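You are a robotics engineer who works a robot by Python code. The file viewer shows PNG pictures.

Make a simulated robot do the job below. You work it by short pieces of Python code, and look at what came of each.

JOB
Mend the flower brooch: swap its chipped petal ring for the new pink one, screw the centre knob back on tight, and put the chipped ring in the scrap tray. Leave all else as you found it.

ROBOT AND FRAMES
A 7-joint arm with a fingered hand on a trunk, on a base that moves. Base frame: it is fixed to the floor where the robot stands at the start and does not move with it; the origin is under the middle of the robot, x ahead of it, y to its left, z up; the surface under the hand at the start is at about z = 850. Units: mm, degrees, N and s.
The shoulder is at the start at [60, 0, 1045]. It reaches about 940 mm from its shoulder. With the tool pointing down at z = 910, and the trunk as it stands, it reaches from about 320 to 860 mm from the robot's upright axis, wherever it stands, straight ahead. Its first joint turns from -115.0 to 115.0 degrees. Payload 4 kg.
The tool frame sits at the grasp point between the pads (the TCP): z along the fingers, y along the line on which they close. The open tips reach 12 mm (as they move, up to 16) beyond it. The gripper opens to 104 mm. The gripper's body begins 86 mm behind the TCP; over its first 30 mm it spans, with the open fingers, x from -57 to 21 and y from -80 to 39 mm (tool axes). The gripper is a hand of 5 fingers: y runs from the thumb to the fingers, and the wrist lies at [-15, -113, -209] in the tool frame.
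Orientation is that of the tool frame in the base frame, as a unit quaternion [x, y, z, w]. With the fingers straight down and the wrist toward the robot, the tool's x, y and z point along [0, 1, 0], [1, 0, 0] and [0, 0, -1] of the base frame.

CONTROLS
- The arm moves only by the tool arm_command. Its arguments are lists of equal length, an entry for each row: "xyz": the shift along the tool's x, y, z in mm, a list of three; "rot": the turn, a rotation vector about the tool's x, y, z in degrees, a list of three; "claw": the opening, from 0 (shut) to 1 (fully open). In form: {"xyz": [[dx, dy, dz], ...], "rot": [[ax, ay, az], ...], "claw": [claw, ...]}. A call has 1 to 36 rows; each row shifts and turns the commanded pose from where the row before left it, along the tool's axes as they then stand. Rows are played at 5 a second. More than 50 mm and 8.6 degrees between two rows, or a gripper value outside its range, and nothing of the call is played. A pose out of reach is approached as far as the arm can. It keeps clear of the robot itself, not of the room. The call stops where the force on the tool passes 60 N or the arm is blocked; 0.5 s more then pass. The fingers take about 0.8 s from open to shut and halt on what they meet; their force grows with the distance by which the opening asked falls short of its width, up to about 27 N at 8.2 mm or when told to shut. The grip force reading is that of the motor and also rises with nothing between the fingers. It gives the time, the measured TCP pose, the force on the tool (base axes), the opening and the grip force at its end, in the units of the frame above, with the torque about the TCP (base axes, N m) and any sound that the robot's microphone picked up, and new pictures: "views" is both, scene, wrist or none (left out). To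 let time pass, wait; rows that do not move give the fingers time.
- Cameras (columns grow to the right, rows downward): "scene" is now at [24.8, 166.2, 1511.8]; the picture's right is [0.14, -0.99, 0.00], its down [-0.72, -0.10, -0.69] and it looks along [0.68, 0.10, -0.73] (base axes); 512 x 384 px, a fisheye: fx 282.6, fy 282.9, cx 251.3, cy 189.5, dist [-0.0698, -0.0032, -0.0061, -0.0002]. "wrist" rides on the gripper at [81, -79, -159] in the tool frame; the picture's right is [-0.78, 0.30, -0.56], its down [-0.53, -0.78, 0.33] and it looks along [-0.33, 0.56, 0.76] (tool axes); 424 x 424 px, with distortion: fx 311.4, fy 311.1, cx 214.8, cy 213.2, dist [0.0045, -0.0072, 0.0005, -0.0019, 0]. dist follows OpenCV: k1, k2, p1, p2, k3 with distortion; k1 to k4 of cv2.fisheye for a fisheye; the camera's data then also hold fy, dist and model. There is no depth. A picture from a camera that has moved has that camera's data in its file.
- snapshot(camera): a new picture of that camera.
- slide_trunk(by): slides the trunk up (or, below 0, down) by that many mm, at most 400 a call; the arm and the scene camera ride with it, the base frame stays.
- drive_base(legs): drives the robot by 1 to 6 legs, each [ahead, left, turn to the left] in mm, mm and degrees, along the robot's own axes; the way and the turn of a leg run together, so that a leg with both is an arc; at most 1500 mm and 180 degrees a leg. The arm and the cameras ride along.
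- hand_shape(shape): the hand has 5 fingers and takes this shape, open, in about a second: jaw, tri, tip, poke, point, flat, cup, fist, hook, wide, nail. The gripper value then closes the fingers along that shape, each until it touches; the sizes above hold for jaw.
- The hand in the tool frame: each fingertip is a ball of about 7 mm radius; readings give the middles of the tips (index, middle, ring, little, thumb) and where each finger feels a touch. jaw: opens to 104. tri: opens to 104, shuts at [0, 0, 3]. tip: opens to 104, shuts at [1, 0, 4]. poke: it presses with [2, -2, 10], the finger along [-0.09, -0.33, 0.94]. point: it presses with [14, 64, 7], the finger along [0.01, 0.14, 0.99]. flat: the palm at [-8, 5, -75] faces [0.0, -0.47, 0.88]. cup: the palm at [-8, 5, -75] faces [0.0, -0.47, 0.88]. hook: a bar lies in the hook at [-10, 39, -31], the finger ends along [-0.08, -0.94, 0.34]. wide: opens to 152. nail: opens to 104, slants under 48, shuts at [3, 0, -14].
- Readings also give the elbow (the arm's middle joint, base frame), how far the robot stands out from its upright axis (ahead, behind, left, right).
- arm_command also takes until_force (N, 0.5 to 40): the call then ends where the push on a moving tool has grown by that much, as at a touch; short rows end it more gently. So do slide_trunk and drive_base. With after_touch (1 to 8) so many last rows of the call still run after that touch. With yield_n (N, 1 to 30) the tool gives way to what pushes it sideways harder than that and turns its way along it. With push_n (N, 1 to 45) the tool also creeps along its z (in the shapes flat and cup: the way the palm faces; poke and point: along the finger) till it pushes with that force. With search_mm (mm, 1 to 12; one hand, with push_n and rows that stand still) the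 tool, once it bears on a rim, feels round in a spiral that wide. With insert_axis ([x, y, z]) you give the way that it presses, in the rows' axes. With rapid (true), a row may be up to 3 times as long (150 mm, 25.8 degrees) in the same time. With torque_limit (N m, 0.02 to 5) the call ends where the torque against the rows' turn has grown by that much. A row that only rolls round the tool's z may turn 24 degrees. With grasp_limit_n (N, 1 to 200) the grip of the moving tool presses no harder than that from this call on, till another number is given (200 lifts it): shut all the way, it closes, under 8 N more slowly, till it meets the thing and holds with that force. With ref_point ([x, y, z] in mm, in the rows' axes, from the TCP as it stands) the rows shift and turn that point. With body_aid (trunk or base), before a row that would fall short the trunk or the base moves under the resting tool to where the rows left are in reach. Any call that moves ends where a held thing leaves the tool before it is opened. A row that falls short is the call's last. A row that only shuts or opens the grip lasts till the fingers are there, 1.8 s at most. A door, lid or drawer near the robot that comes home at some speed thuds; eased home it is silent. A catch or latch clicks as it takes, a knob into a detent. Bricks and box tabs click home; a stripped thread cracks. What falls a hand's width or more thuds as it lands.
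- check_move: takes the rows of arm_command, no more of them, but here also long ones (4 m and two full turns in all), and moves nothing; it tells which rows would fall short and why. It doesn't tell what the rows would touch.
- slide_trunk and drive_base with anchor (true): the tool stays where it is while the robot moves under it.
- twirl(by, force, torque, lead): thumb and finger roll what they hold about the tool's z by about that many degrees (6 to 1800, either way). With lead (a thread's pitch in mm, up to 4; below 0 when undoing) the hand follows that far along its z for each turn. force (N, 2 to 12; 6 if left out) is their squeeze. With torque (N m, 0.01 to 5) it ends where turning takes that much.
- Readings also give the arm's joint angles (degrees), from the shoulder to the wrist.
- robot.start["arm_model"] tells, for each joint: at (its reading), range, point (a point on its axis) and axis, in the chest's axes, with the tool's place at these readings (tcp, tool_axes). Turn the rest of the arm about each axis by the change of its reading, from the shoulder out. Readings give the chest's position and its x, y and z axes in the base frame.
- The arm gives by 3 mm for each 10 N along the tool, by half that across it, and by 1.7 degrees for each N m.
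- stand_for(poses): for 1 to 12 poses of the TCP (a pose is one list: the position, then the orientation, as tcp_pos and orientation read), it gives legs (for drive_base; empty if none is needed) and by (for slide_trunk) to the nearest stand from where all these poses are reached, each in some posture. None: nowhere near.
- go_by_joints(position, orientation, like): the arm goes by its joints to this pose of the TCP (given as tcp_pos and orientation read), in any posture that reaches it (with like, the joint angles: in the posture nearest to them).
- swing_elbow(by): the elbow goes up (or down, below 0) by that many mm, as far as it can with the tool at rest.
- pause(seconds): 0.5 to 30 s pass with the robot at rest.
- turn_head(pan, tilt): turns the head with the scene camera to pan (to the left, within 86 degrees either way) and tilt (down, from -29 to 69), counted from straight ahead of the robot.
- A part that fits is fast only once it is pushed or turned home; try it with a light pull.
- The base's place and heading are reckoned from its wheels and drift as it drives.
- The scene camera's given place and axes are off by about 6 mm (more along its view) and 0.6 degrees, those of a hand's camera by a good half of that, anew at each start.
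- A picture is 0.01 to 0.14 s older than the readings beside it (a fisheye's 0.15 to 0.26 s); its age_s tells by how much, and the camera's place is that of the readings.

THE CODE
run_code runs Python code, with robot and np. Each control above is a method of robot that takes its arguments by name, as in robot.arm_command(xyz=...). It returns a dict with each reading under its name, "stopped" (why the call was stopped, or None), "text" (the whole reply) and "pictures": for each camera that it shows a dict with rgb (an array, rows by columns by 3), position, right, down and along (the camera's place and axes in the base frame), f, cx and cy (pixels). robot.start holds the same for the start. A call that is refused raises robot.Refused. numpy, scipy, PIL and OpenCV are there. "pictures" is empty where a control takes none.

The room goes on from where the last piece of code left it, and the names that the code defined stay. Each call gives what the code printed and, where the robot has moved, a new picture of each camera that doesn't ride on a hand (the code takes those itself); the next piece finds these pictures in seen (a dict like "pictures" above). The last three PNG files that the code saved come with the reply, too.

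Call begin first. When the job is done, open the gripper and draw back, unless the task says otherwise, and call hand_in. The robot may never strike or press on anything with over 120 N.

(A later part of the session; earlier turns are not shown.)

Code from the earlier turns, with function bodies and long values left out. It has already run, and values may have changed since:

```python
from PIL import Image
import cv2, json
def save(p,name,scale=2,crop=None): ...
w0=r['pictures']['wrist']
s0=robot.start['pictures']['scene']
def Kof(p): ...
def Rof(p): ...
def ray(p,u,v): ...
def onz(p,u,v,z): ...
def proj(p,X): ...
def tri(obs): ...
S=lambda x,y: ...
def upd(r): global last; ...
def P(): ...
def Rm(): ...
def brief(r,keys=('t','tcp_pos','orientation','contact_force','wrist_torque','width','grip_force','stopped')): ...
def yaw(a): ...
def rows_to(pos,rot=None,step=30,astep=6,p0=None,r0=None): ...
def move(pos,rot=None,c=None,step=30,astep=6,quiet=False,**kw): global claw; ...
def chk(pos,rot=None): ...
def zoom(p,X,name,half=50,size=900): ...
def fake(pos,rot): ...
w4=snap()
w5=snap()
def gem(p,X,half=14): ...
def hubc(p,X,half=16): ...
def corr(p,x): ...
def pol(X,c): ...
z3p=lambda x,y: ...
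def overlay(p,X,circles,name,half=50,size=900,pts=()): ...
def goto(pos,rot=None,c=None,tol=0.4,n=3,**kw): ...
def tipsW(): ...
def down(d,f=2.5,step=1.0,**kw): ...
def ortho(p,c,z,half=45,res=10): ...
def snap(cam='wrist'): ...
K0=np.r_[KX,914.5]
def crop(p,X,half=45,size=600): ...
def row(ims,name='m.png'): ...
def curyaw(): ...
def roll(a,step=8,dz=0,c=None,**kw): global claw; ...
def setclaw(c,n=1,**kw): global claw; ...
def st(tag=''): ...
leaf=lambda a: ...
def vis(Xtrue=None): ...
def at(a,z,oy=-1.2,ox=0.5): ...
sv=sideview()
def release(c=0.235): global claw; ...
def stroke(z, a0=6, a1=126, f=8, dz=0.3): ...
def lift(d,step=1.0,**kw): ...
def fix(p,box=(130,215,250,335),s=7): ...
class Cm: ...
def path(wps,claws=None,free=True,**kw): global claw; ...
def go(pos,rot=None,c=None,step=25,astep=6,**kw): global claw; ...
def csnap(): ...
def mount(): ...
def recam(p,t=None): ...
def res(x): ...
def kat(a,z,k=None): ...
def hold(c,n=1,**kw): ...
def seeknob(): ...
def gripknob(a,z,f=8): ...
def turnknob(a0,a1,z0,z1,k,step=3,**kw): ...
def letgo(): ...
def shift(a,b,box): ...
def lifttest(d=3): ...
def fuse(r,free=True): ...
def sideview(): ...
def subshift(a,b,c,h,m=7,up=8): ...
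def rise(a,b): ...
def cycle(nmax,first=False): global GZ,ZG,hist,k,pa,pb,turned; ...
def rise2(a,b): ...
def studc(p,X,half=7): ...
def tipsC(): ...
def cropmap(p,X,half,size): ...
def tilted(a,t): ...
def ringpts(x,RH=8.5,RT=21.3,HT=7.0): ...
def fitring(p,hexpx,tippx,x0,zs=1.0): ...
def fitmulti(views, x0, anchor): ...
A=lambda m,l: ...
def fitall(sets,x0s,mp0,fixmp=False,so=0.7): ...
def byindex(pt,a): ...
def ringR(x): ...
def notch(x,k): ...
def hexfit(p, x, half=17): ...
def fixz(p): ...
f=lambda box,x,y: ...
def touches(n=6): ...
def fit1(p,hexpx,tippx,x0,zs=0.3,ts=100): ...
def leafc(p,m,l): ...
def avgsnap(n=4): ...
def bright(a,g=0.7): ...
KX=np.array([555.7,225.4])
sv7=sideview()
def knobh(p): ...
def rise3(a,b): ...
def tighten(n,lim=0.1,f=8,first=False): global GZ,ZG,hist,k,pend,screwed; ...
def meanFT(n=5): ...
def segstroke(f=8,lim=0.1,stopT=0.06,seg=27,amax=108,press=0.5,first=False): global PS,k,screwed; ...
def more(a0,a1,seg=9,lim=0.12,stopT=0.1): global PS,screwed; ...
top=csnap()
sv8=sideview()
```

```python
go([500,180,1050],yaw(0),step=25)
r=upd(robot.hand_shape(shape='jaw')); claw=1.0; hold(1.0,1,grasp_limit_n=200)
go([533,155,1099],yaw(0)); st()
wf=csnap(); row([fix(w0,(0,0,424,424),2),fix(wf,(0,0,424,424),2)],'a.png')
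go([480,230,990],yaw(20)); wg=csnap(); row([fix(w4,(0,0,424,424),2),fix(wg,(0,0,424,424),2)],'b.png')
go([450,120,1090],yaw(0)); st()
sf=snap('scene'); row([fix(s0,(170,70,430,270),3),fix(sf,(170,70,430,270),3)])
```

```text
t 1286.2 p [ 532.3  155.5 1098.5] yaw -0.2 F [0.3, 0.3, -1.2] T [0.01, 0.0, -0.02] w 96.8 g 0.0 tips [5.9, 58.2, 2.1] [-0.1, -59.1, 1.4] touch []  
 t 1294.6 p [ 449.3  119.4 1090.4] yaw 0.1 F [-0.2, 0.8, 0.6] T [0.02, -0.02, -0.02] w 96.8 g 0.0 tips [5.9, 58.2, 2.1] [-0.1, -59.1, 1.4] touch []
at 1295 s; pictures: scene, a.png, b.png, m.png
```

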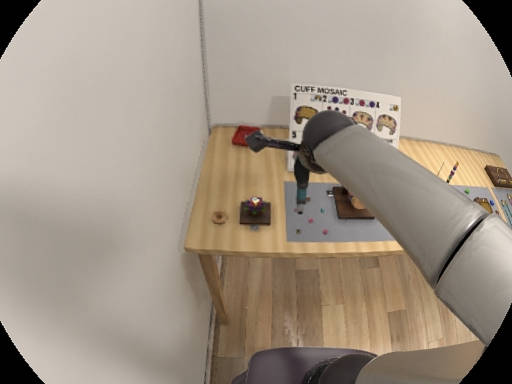

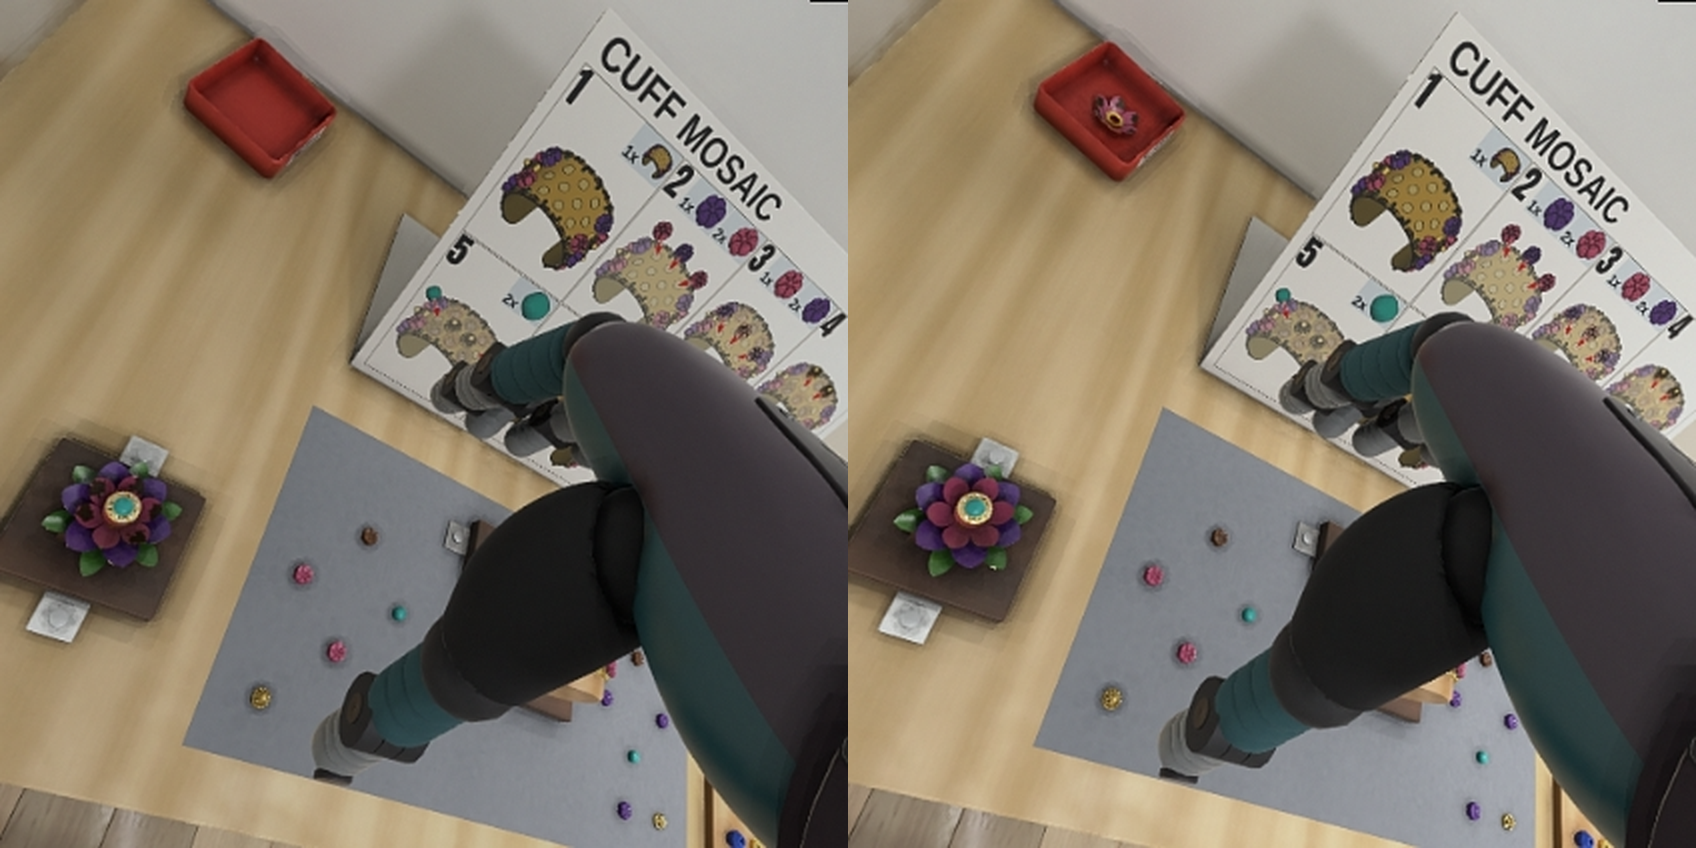

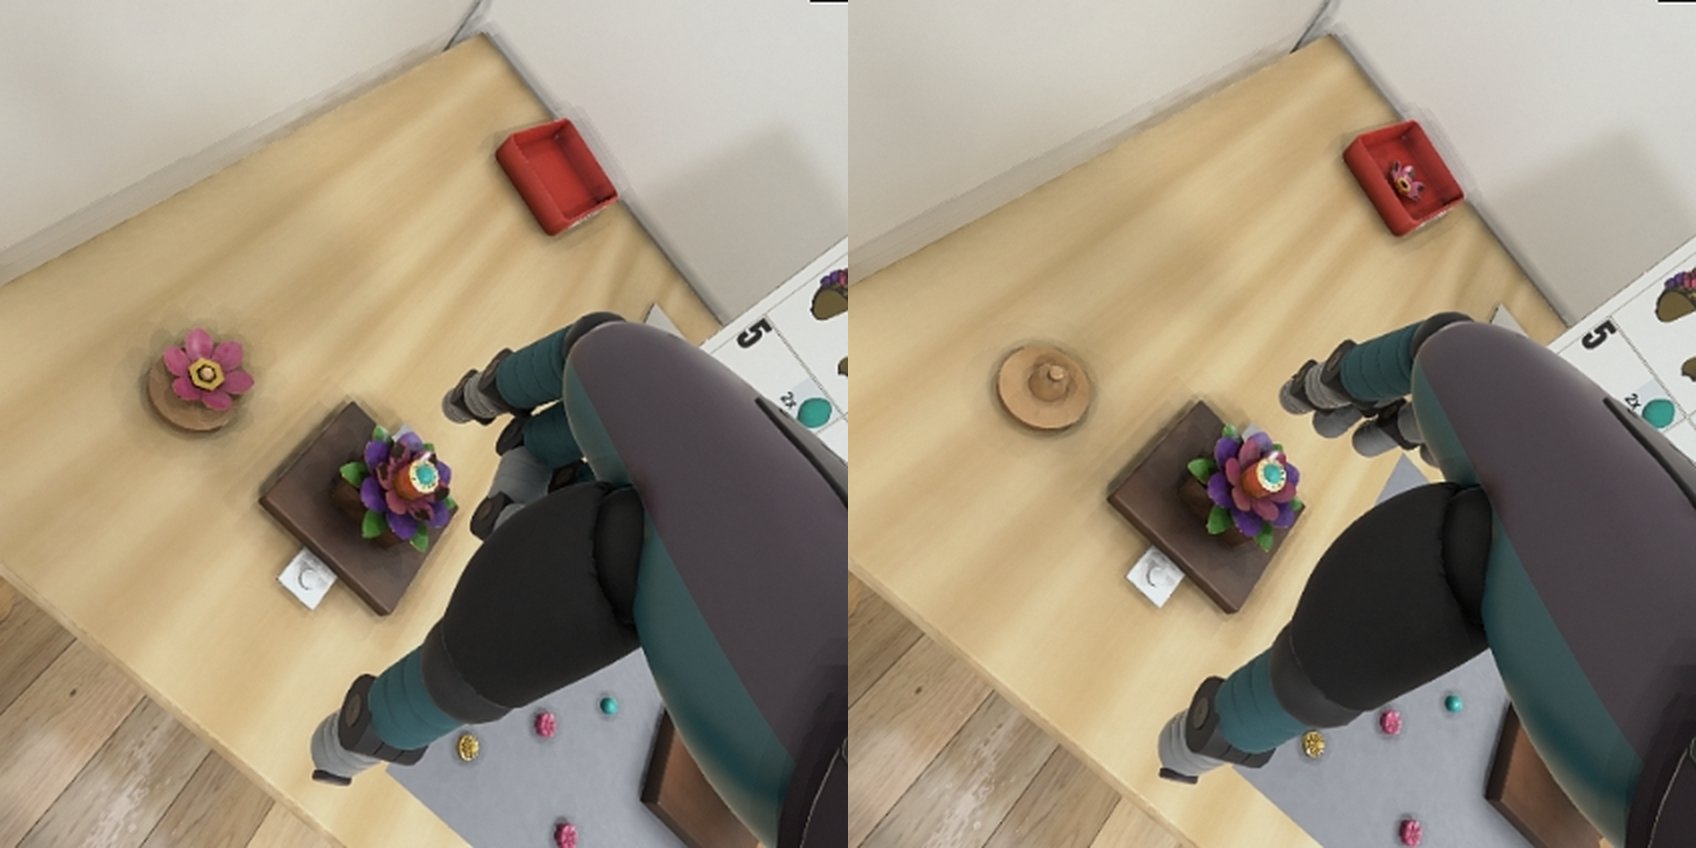

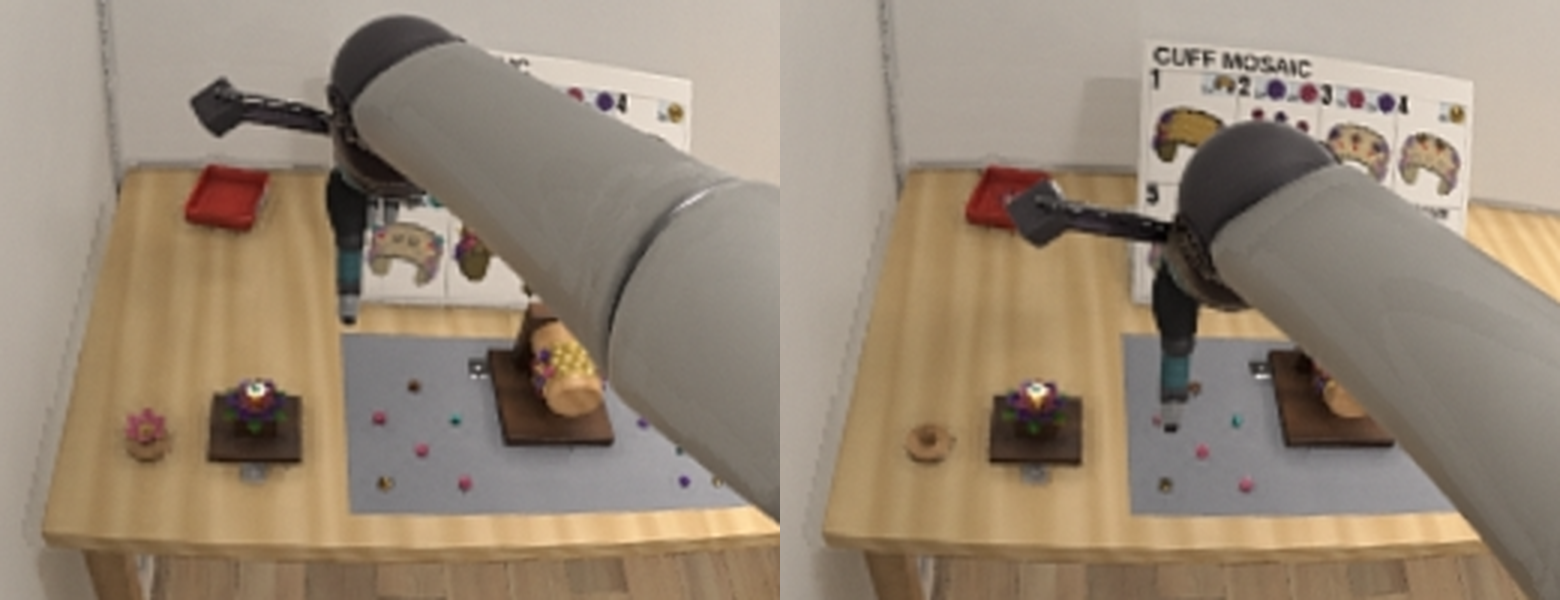

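```python
go([620,200,1020],yaw(60),c=0.3,step=25)
r=go([750,215,990],yaw(75),step=15,until_force=8); st()
p=avgsnap(3); save(p,'w.png',2)
a=np.array([872.4,274,0]); b=np.array([972,263,0]); n=800
X=np.array([[np.r_[(a+(b-a)*i/n)[:2],885-j*40/320] for i in range(0,n,1)] for j in range(320)]).reshape(-1,3)
uv=proj(p,X).reshape(320,n,2).astype(np.float32)
Image.fromarray(cv2.remap(p['rgb'],uv[...,0],uv[...,1],cv2.INTER_CUBIC)).save('m.png')
```

```text
t 1307.0 p [748.6 215.  991.4] yaw 74.7 F [-0.3, -0.1, 0.2] T [0.01, 0.01, 0.01] w 30.8 g 0.1 tips [6.6, 22.4, 3.7] [0.2, -22.8, 3.6] touch []
at 1307 s; pictures: scene, w.png, m.png
```

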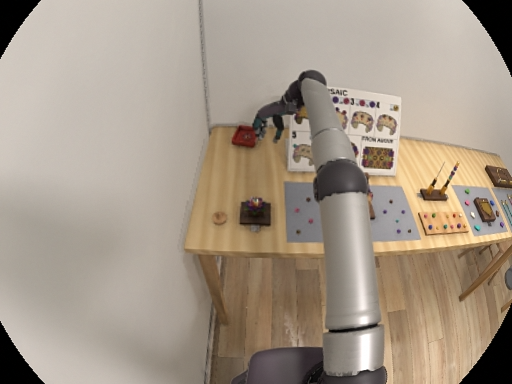

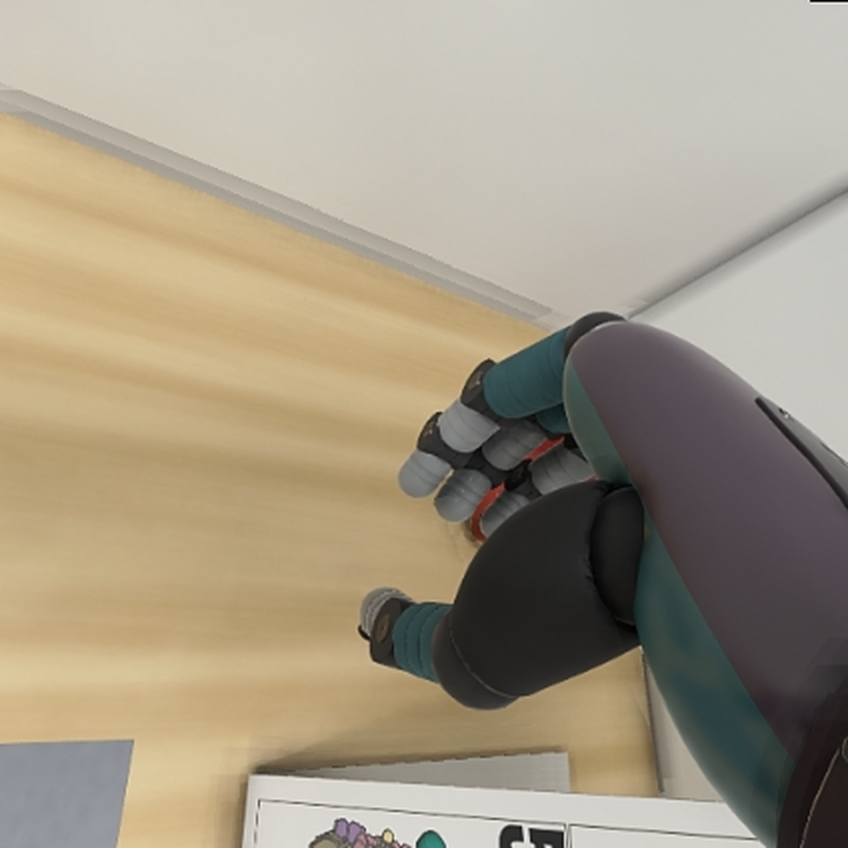

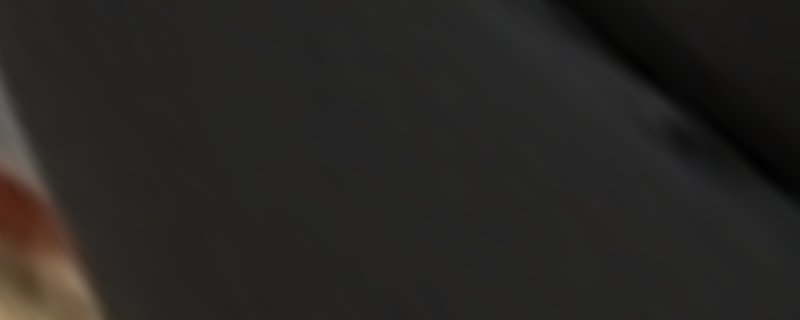

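```python
go([680,170,1000],yaw(50),step=15)
r=go([690,110,1000],yaw(22),step=15,until_force=8); st()
p=avgsnap(4); save(p,'w.png',2)
uv=proj(p,X).reshape(320,n,2).astype(np.float32)
Image.fromarray(cv2.remap(p['rgb'],uv[...,0],uv[...,1],cv2.INTER_CUBIC)).save('m.png')
```

```text
t 1312.6 p [ 689.6  109.1 1000.1] yaw 22.2 F [0.1, -0.2, -0.7] T [0.02, -0.02, 0.01] w 30.8 g 0.0 tips [6.6, 22.4, 3.7] [0.2, -22.8, 3.6] touch []
at 1313 s; pictures: scene, w.png, m.png
```

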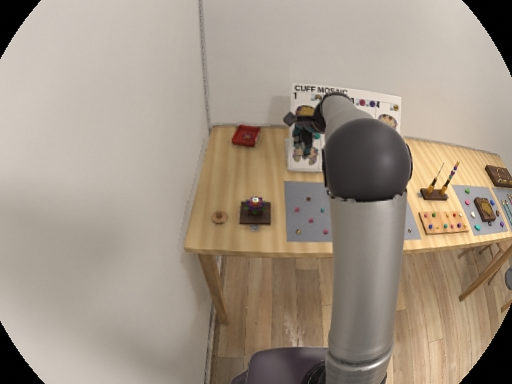

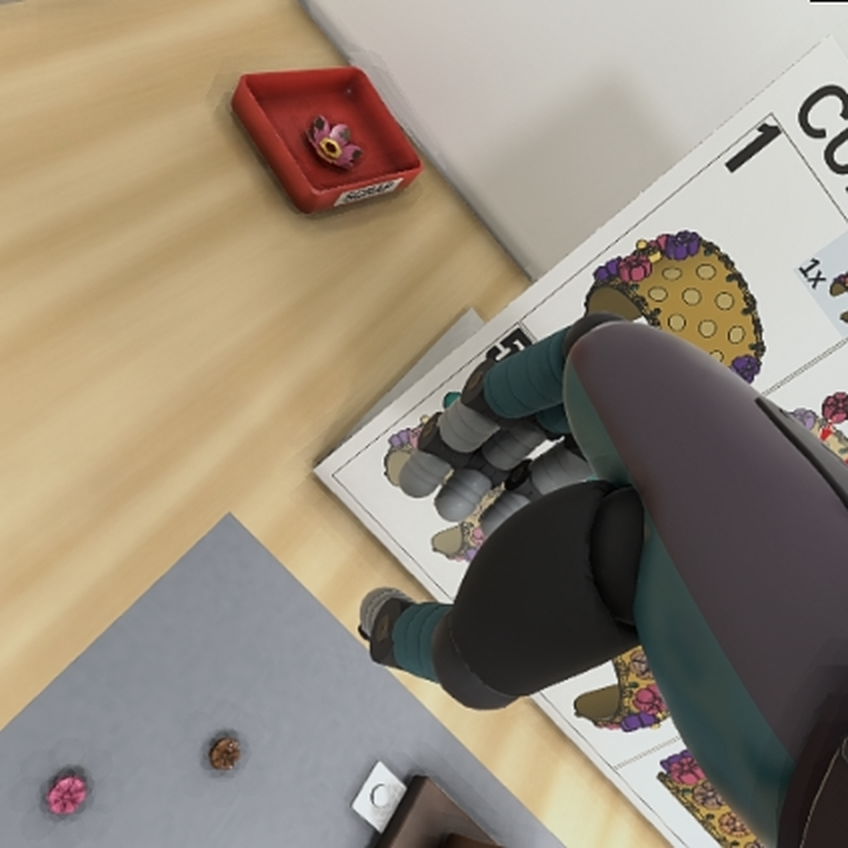

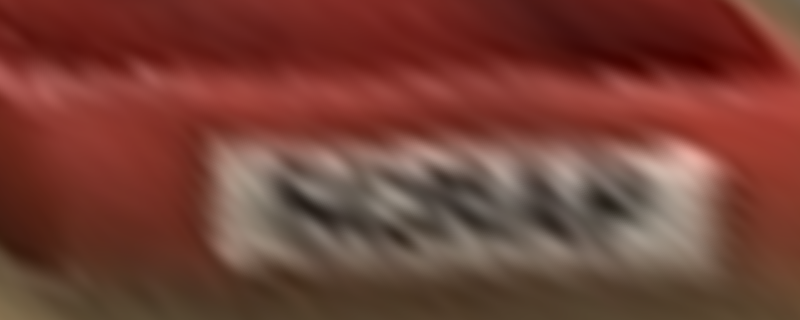

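```python
r = go([533,155,1099],yaw(0),step=20)
hold(1.0,4)
st()
```

```text
t 1321.0 p [ 532.8  157.2 1098.1] yaw 0.2 F [-0.5, 0.6, -0.4] T [-0.02, -0.04, 0.03] w 97.8 g 0.1 tips [5.0, 58.7, 2.5] [0.0, -58.7, 1.3] touch []
at 1321 s; pictures: scene
```

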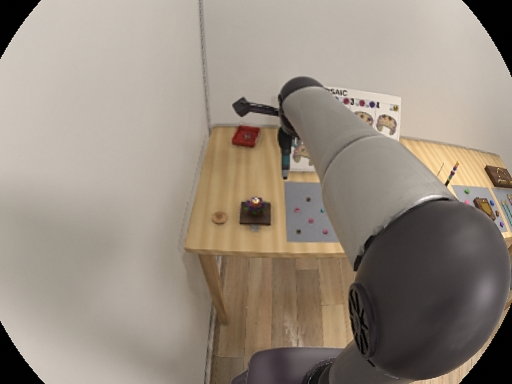

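```python
from PIL import Image
im = Image.fromarray(seen['scene']['rgb'])
c = im.crop((195,115,345,255)).resize((1050,980), Image.LANCZOS)
c.save('/tmp/final_scene.png')
w = robot.snapshot(camera='wrist')
Image.fromarray(w['pictures']['wrist']['rgb']).resize((848,848), Image.LANCZOS).save('/tmp/final_wrist.png')
```

```text
at 1323 s; pictures: final_scene.png, final_wrist.png
```

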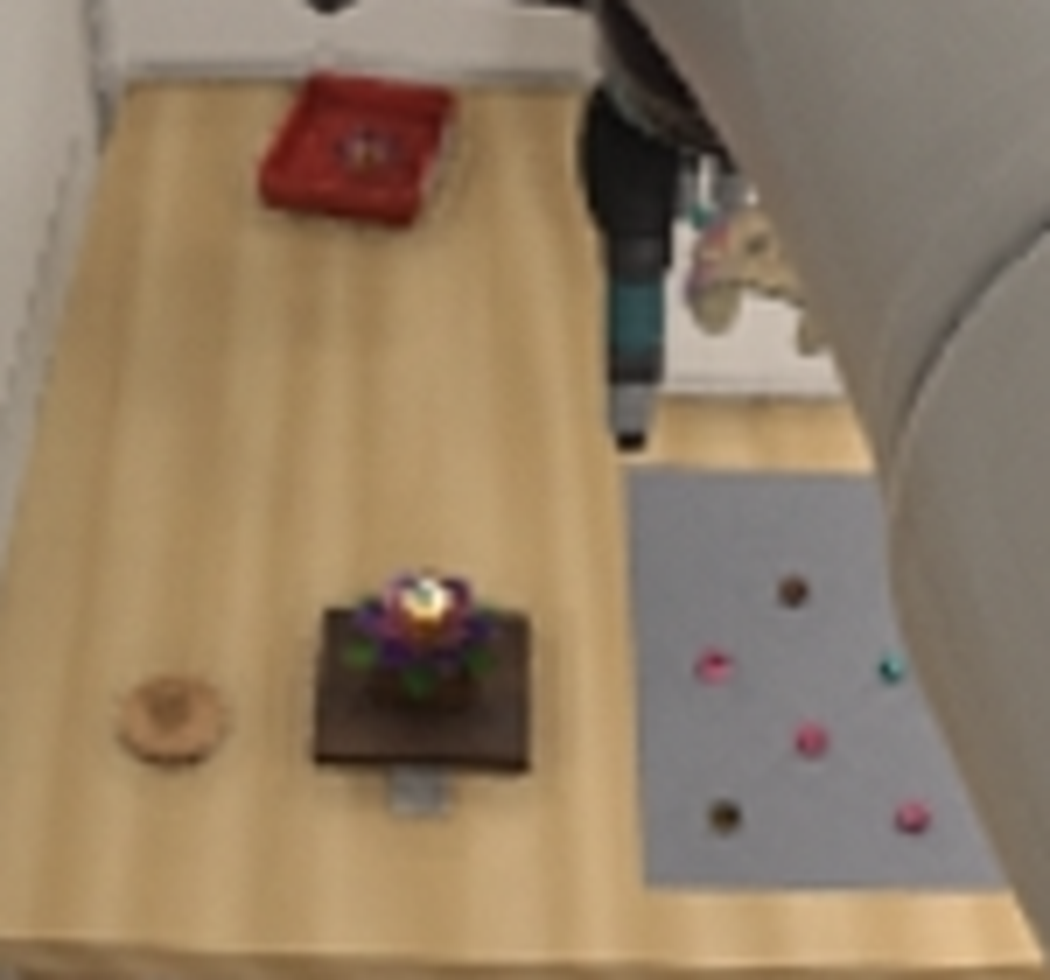

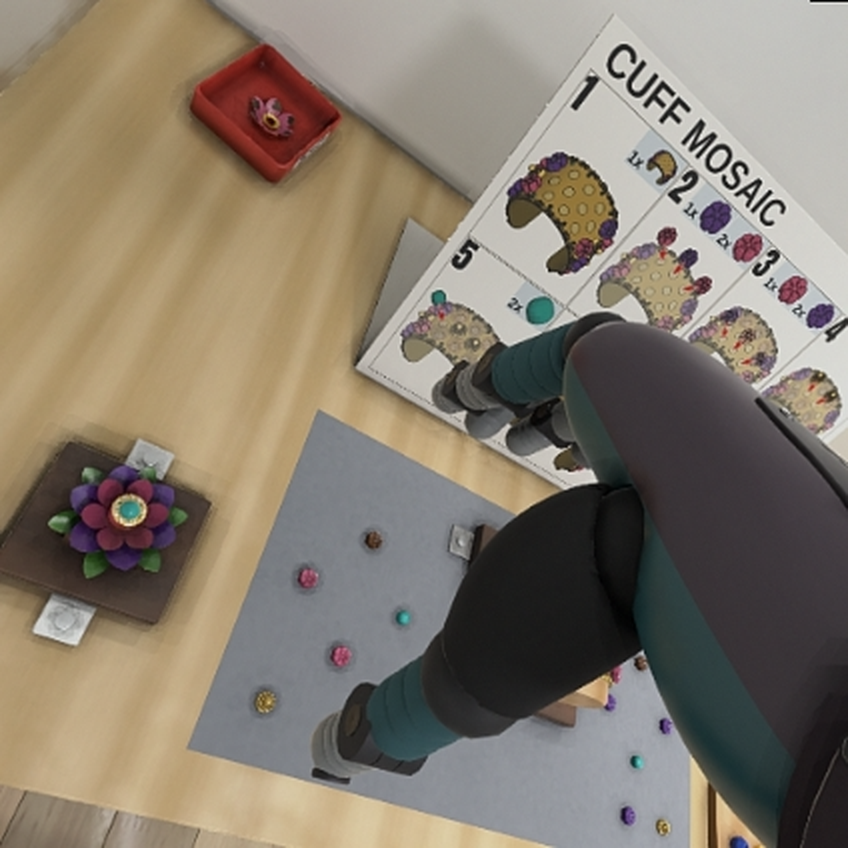

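Request:
hand_in()

```text
Handed in.
```

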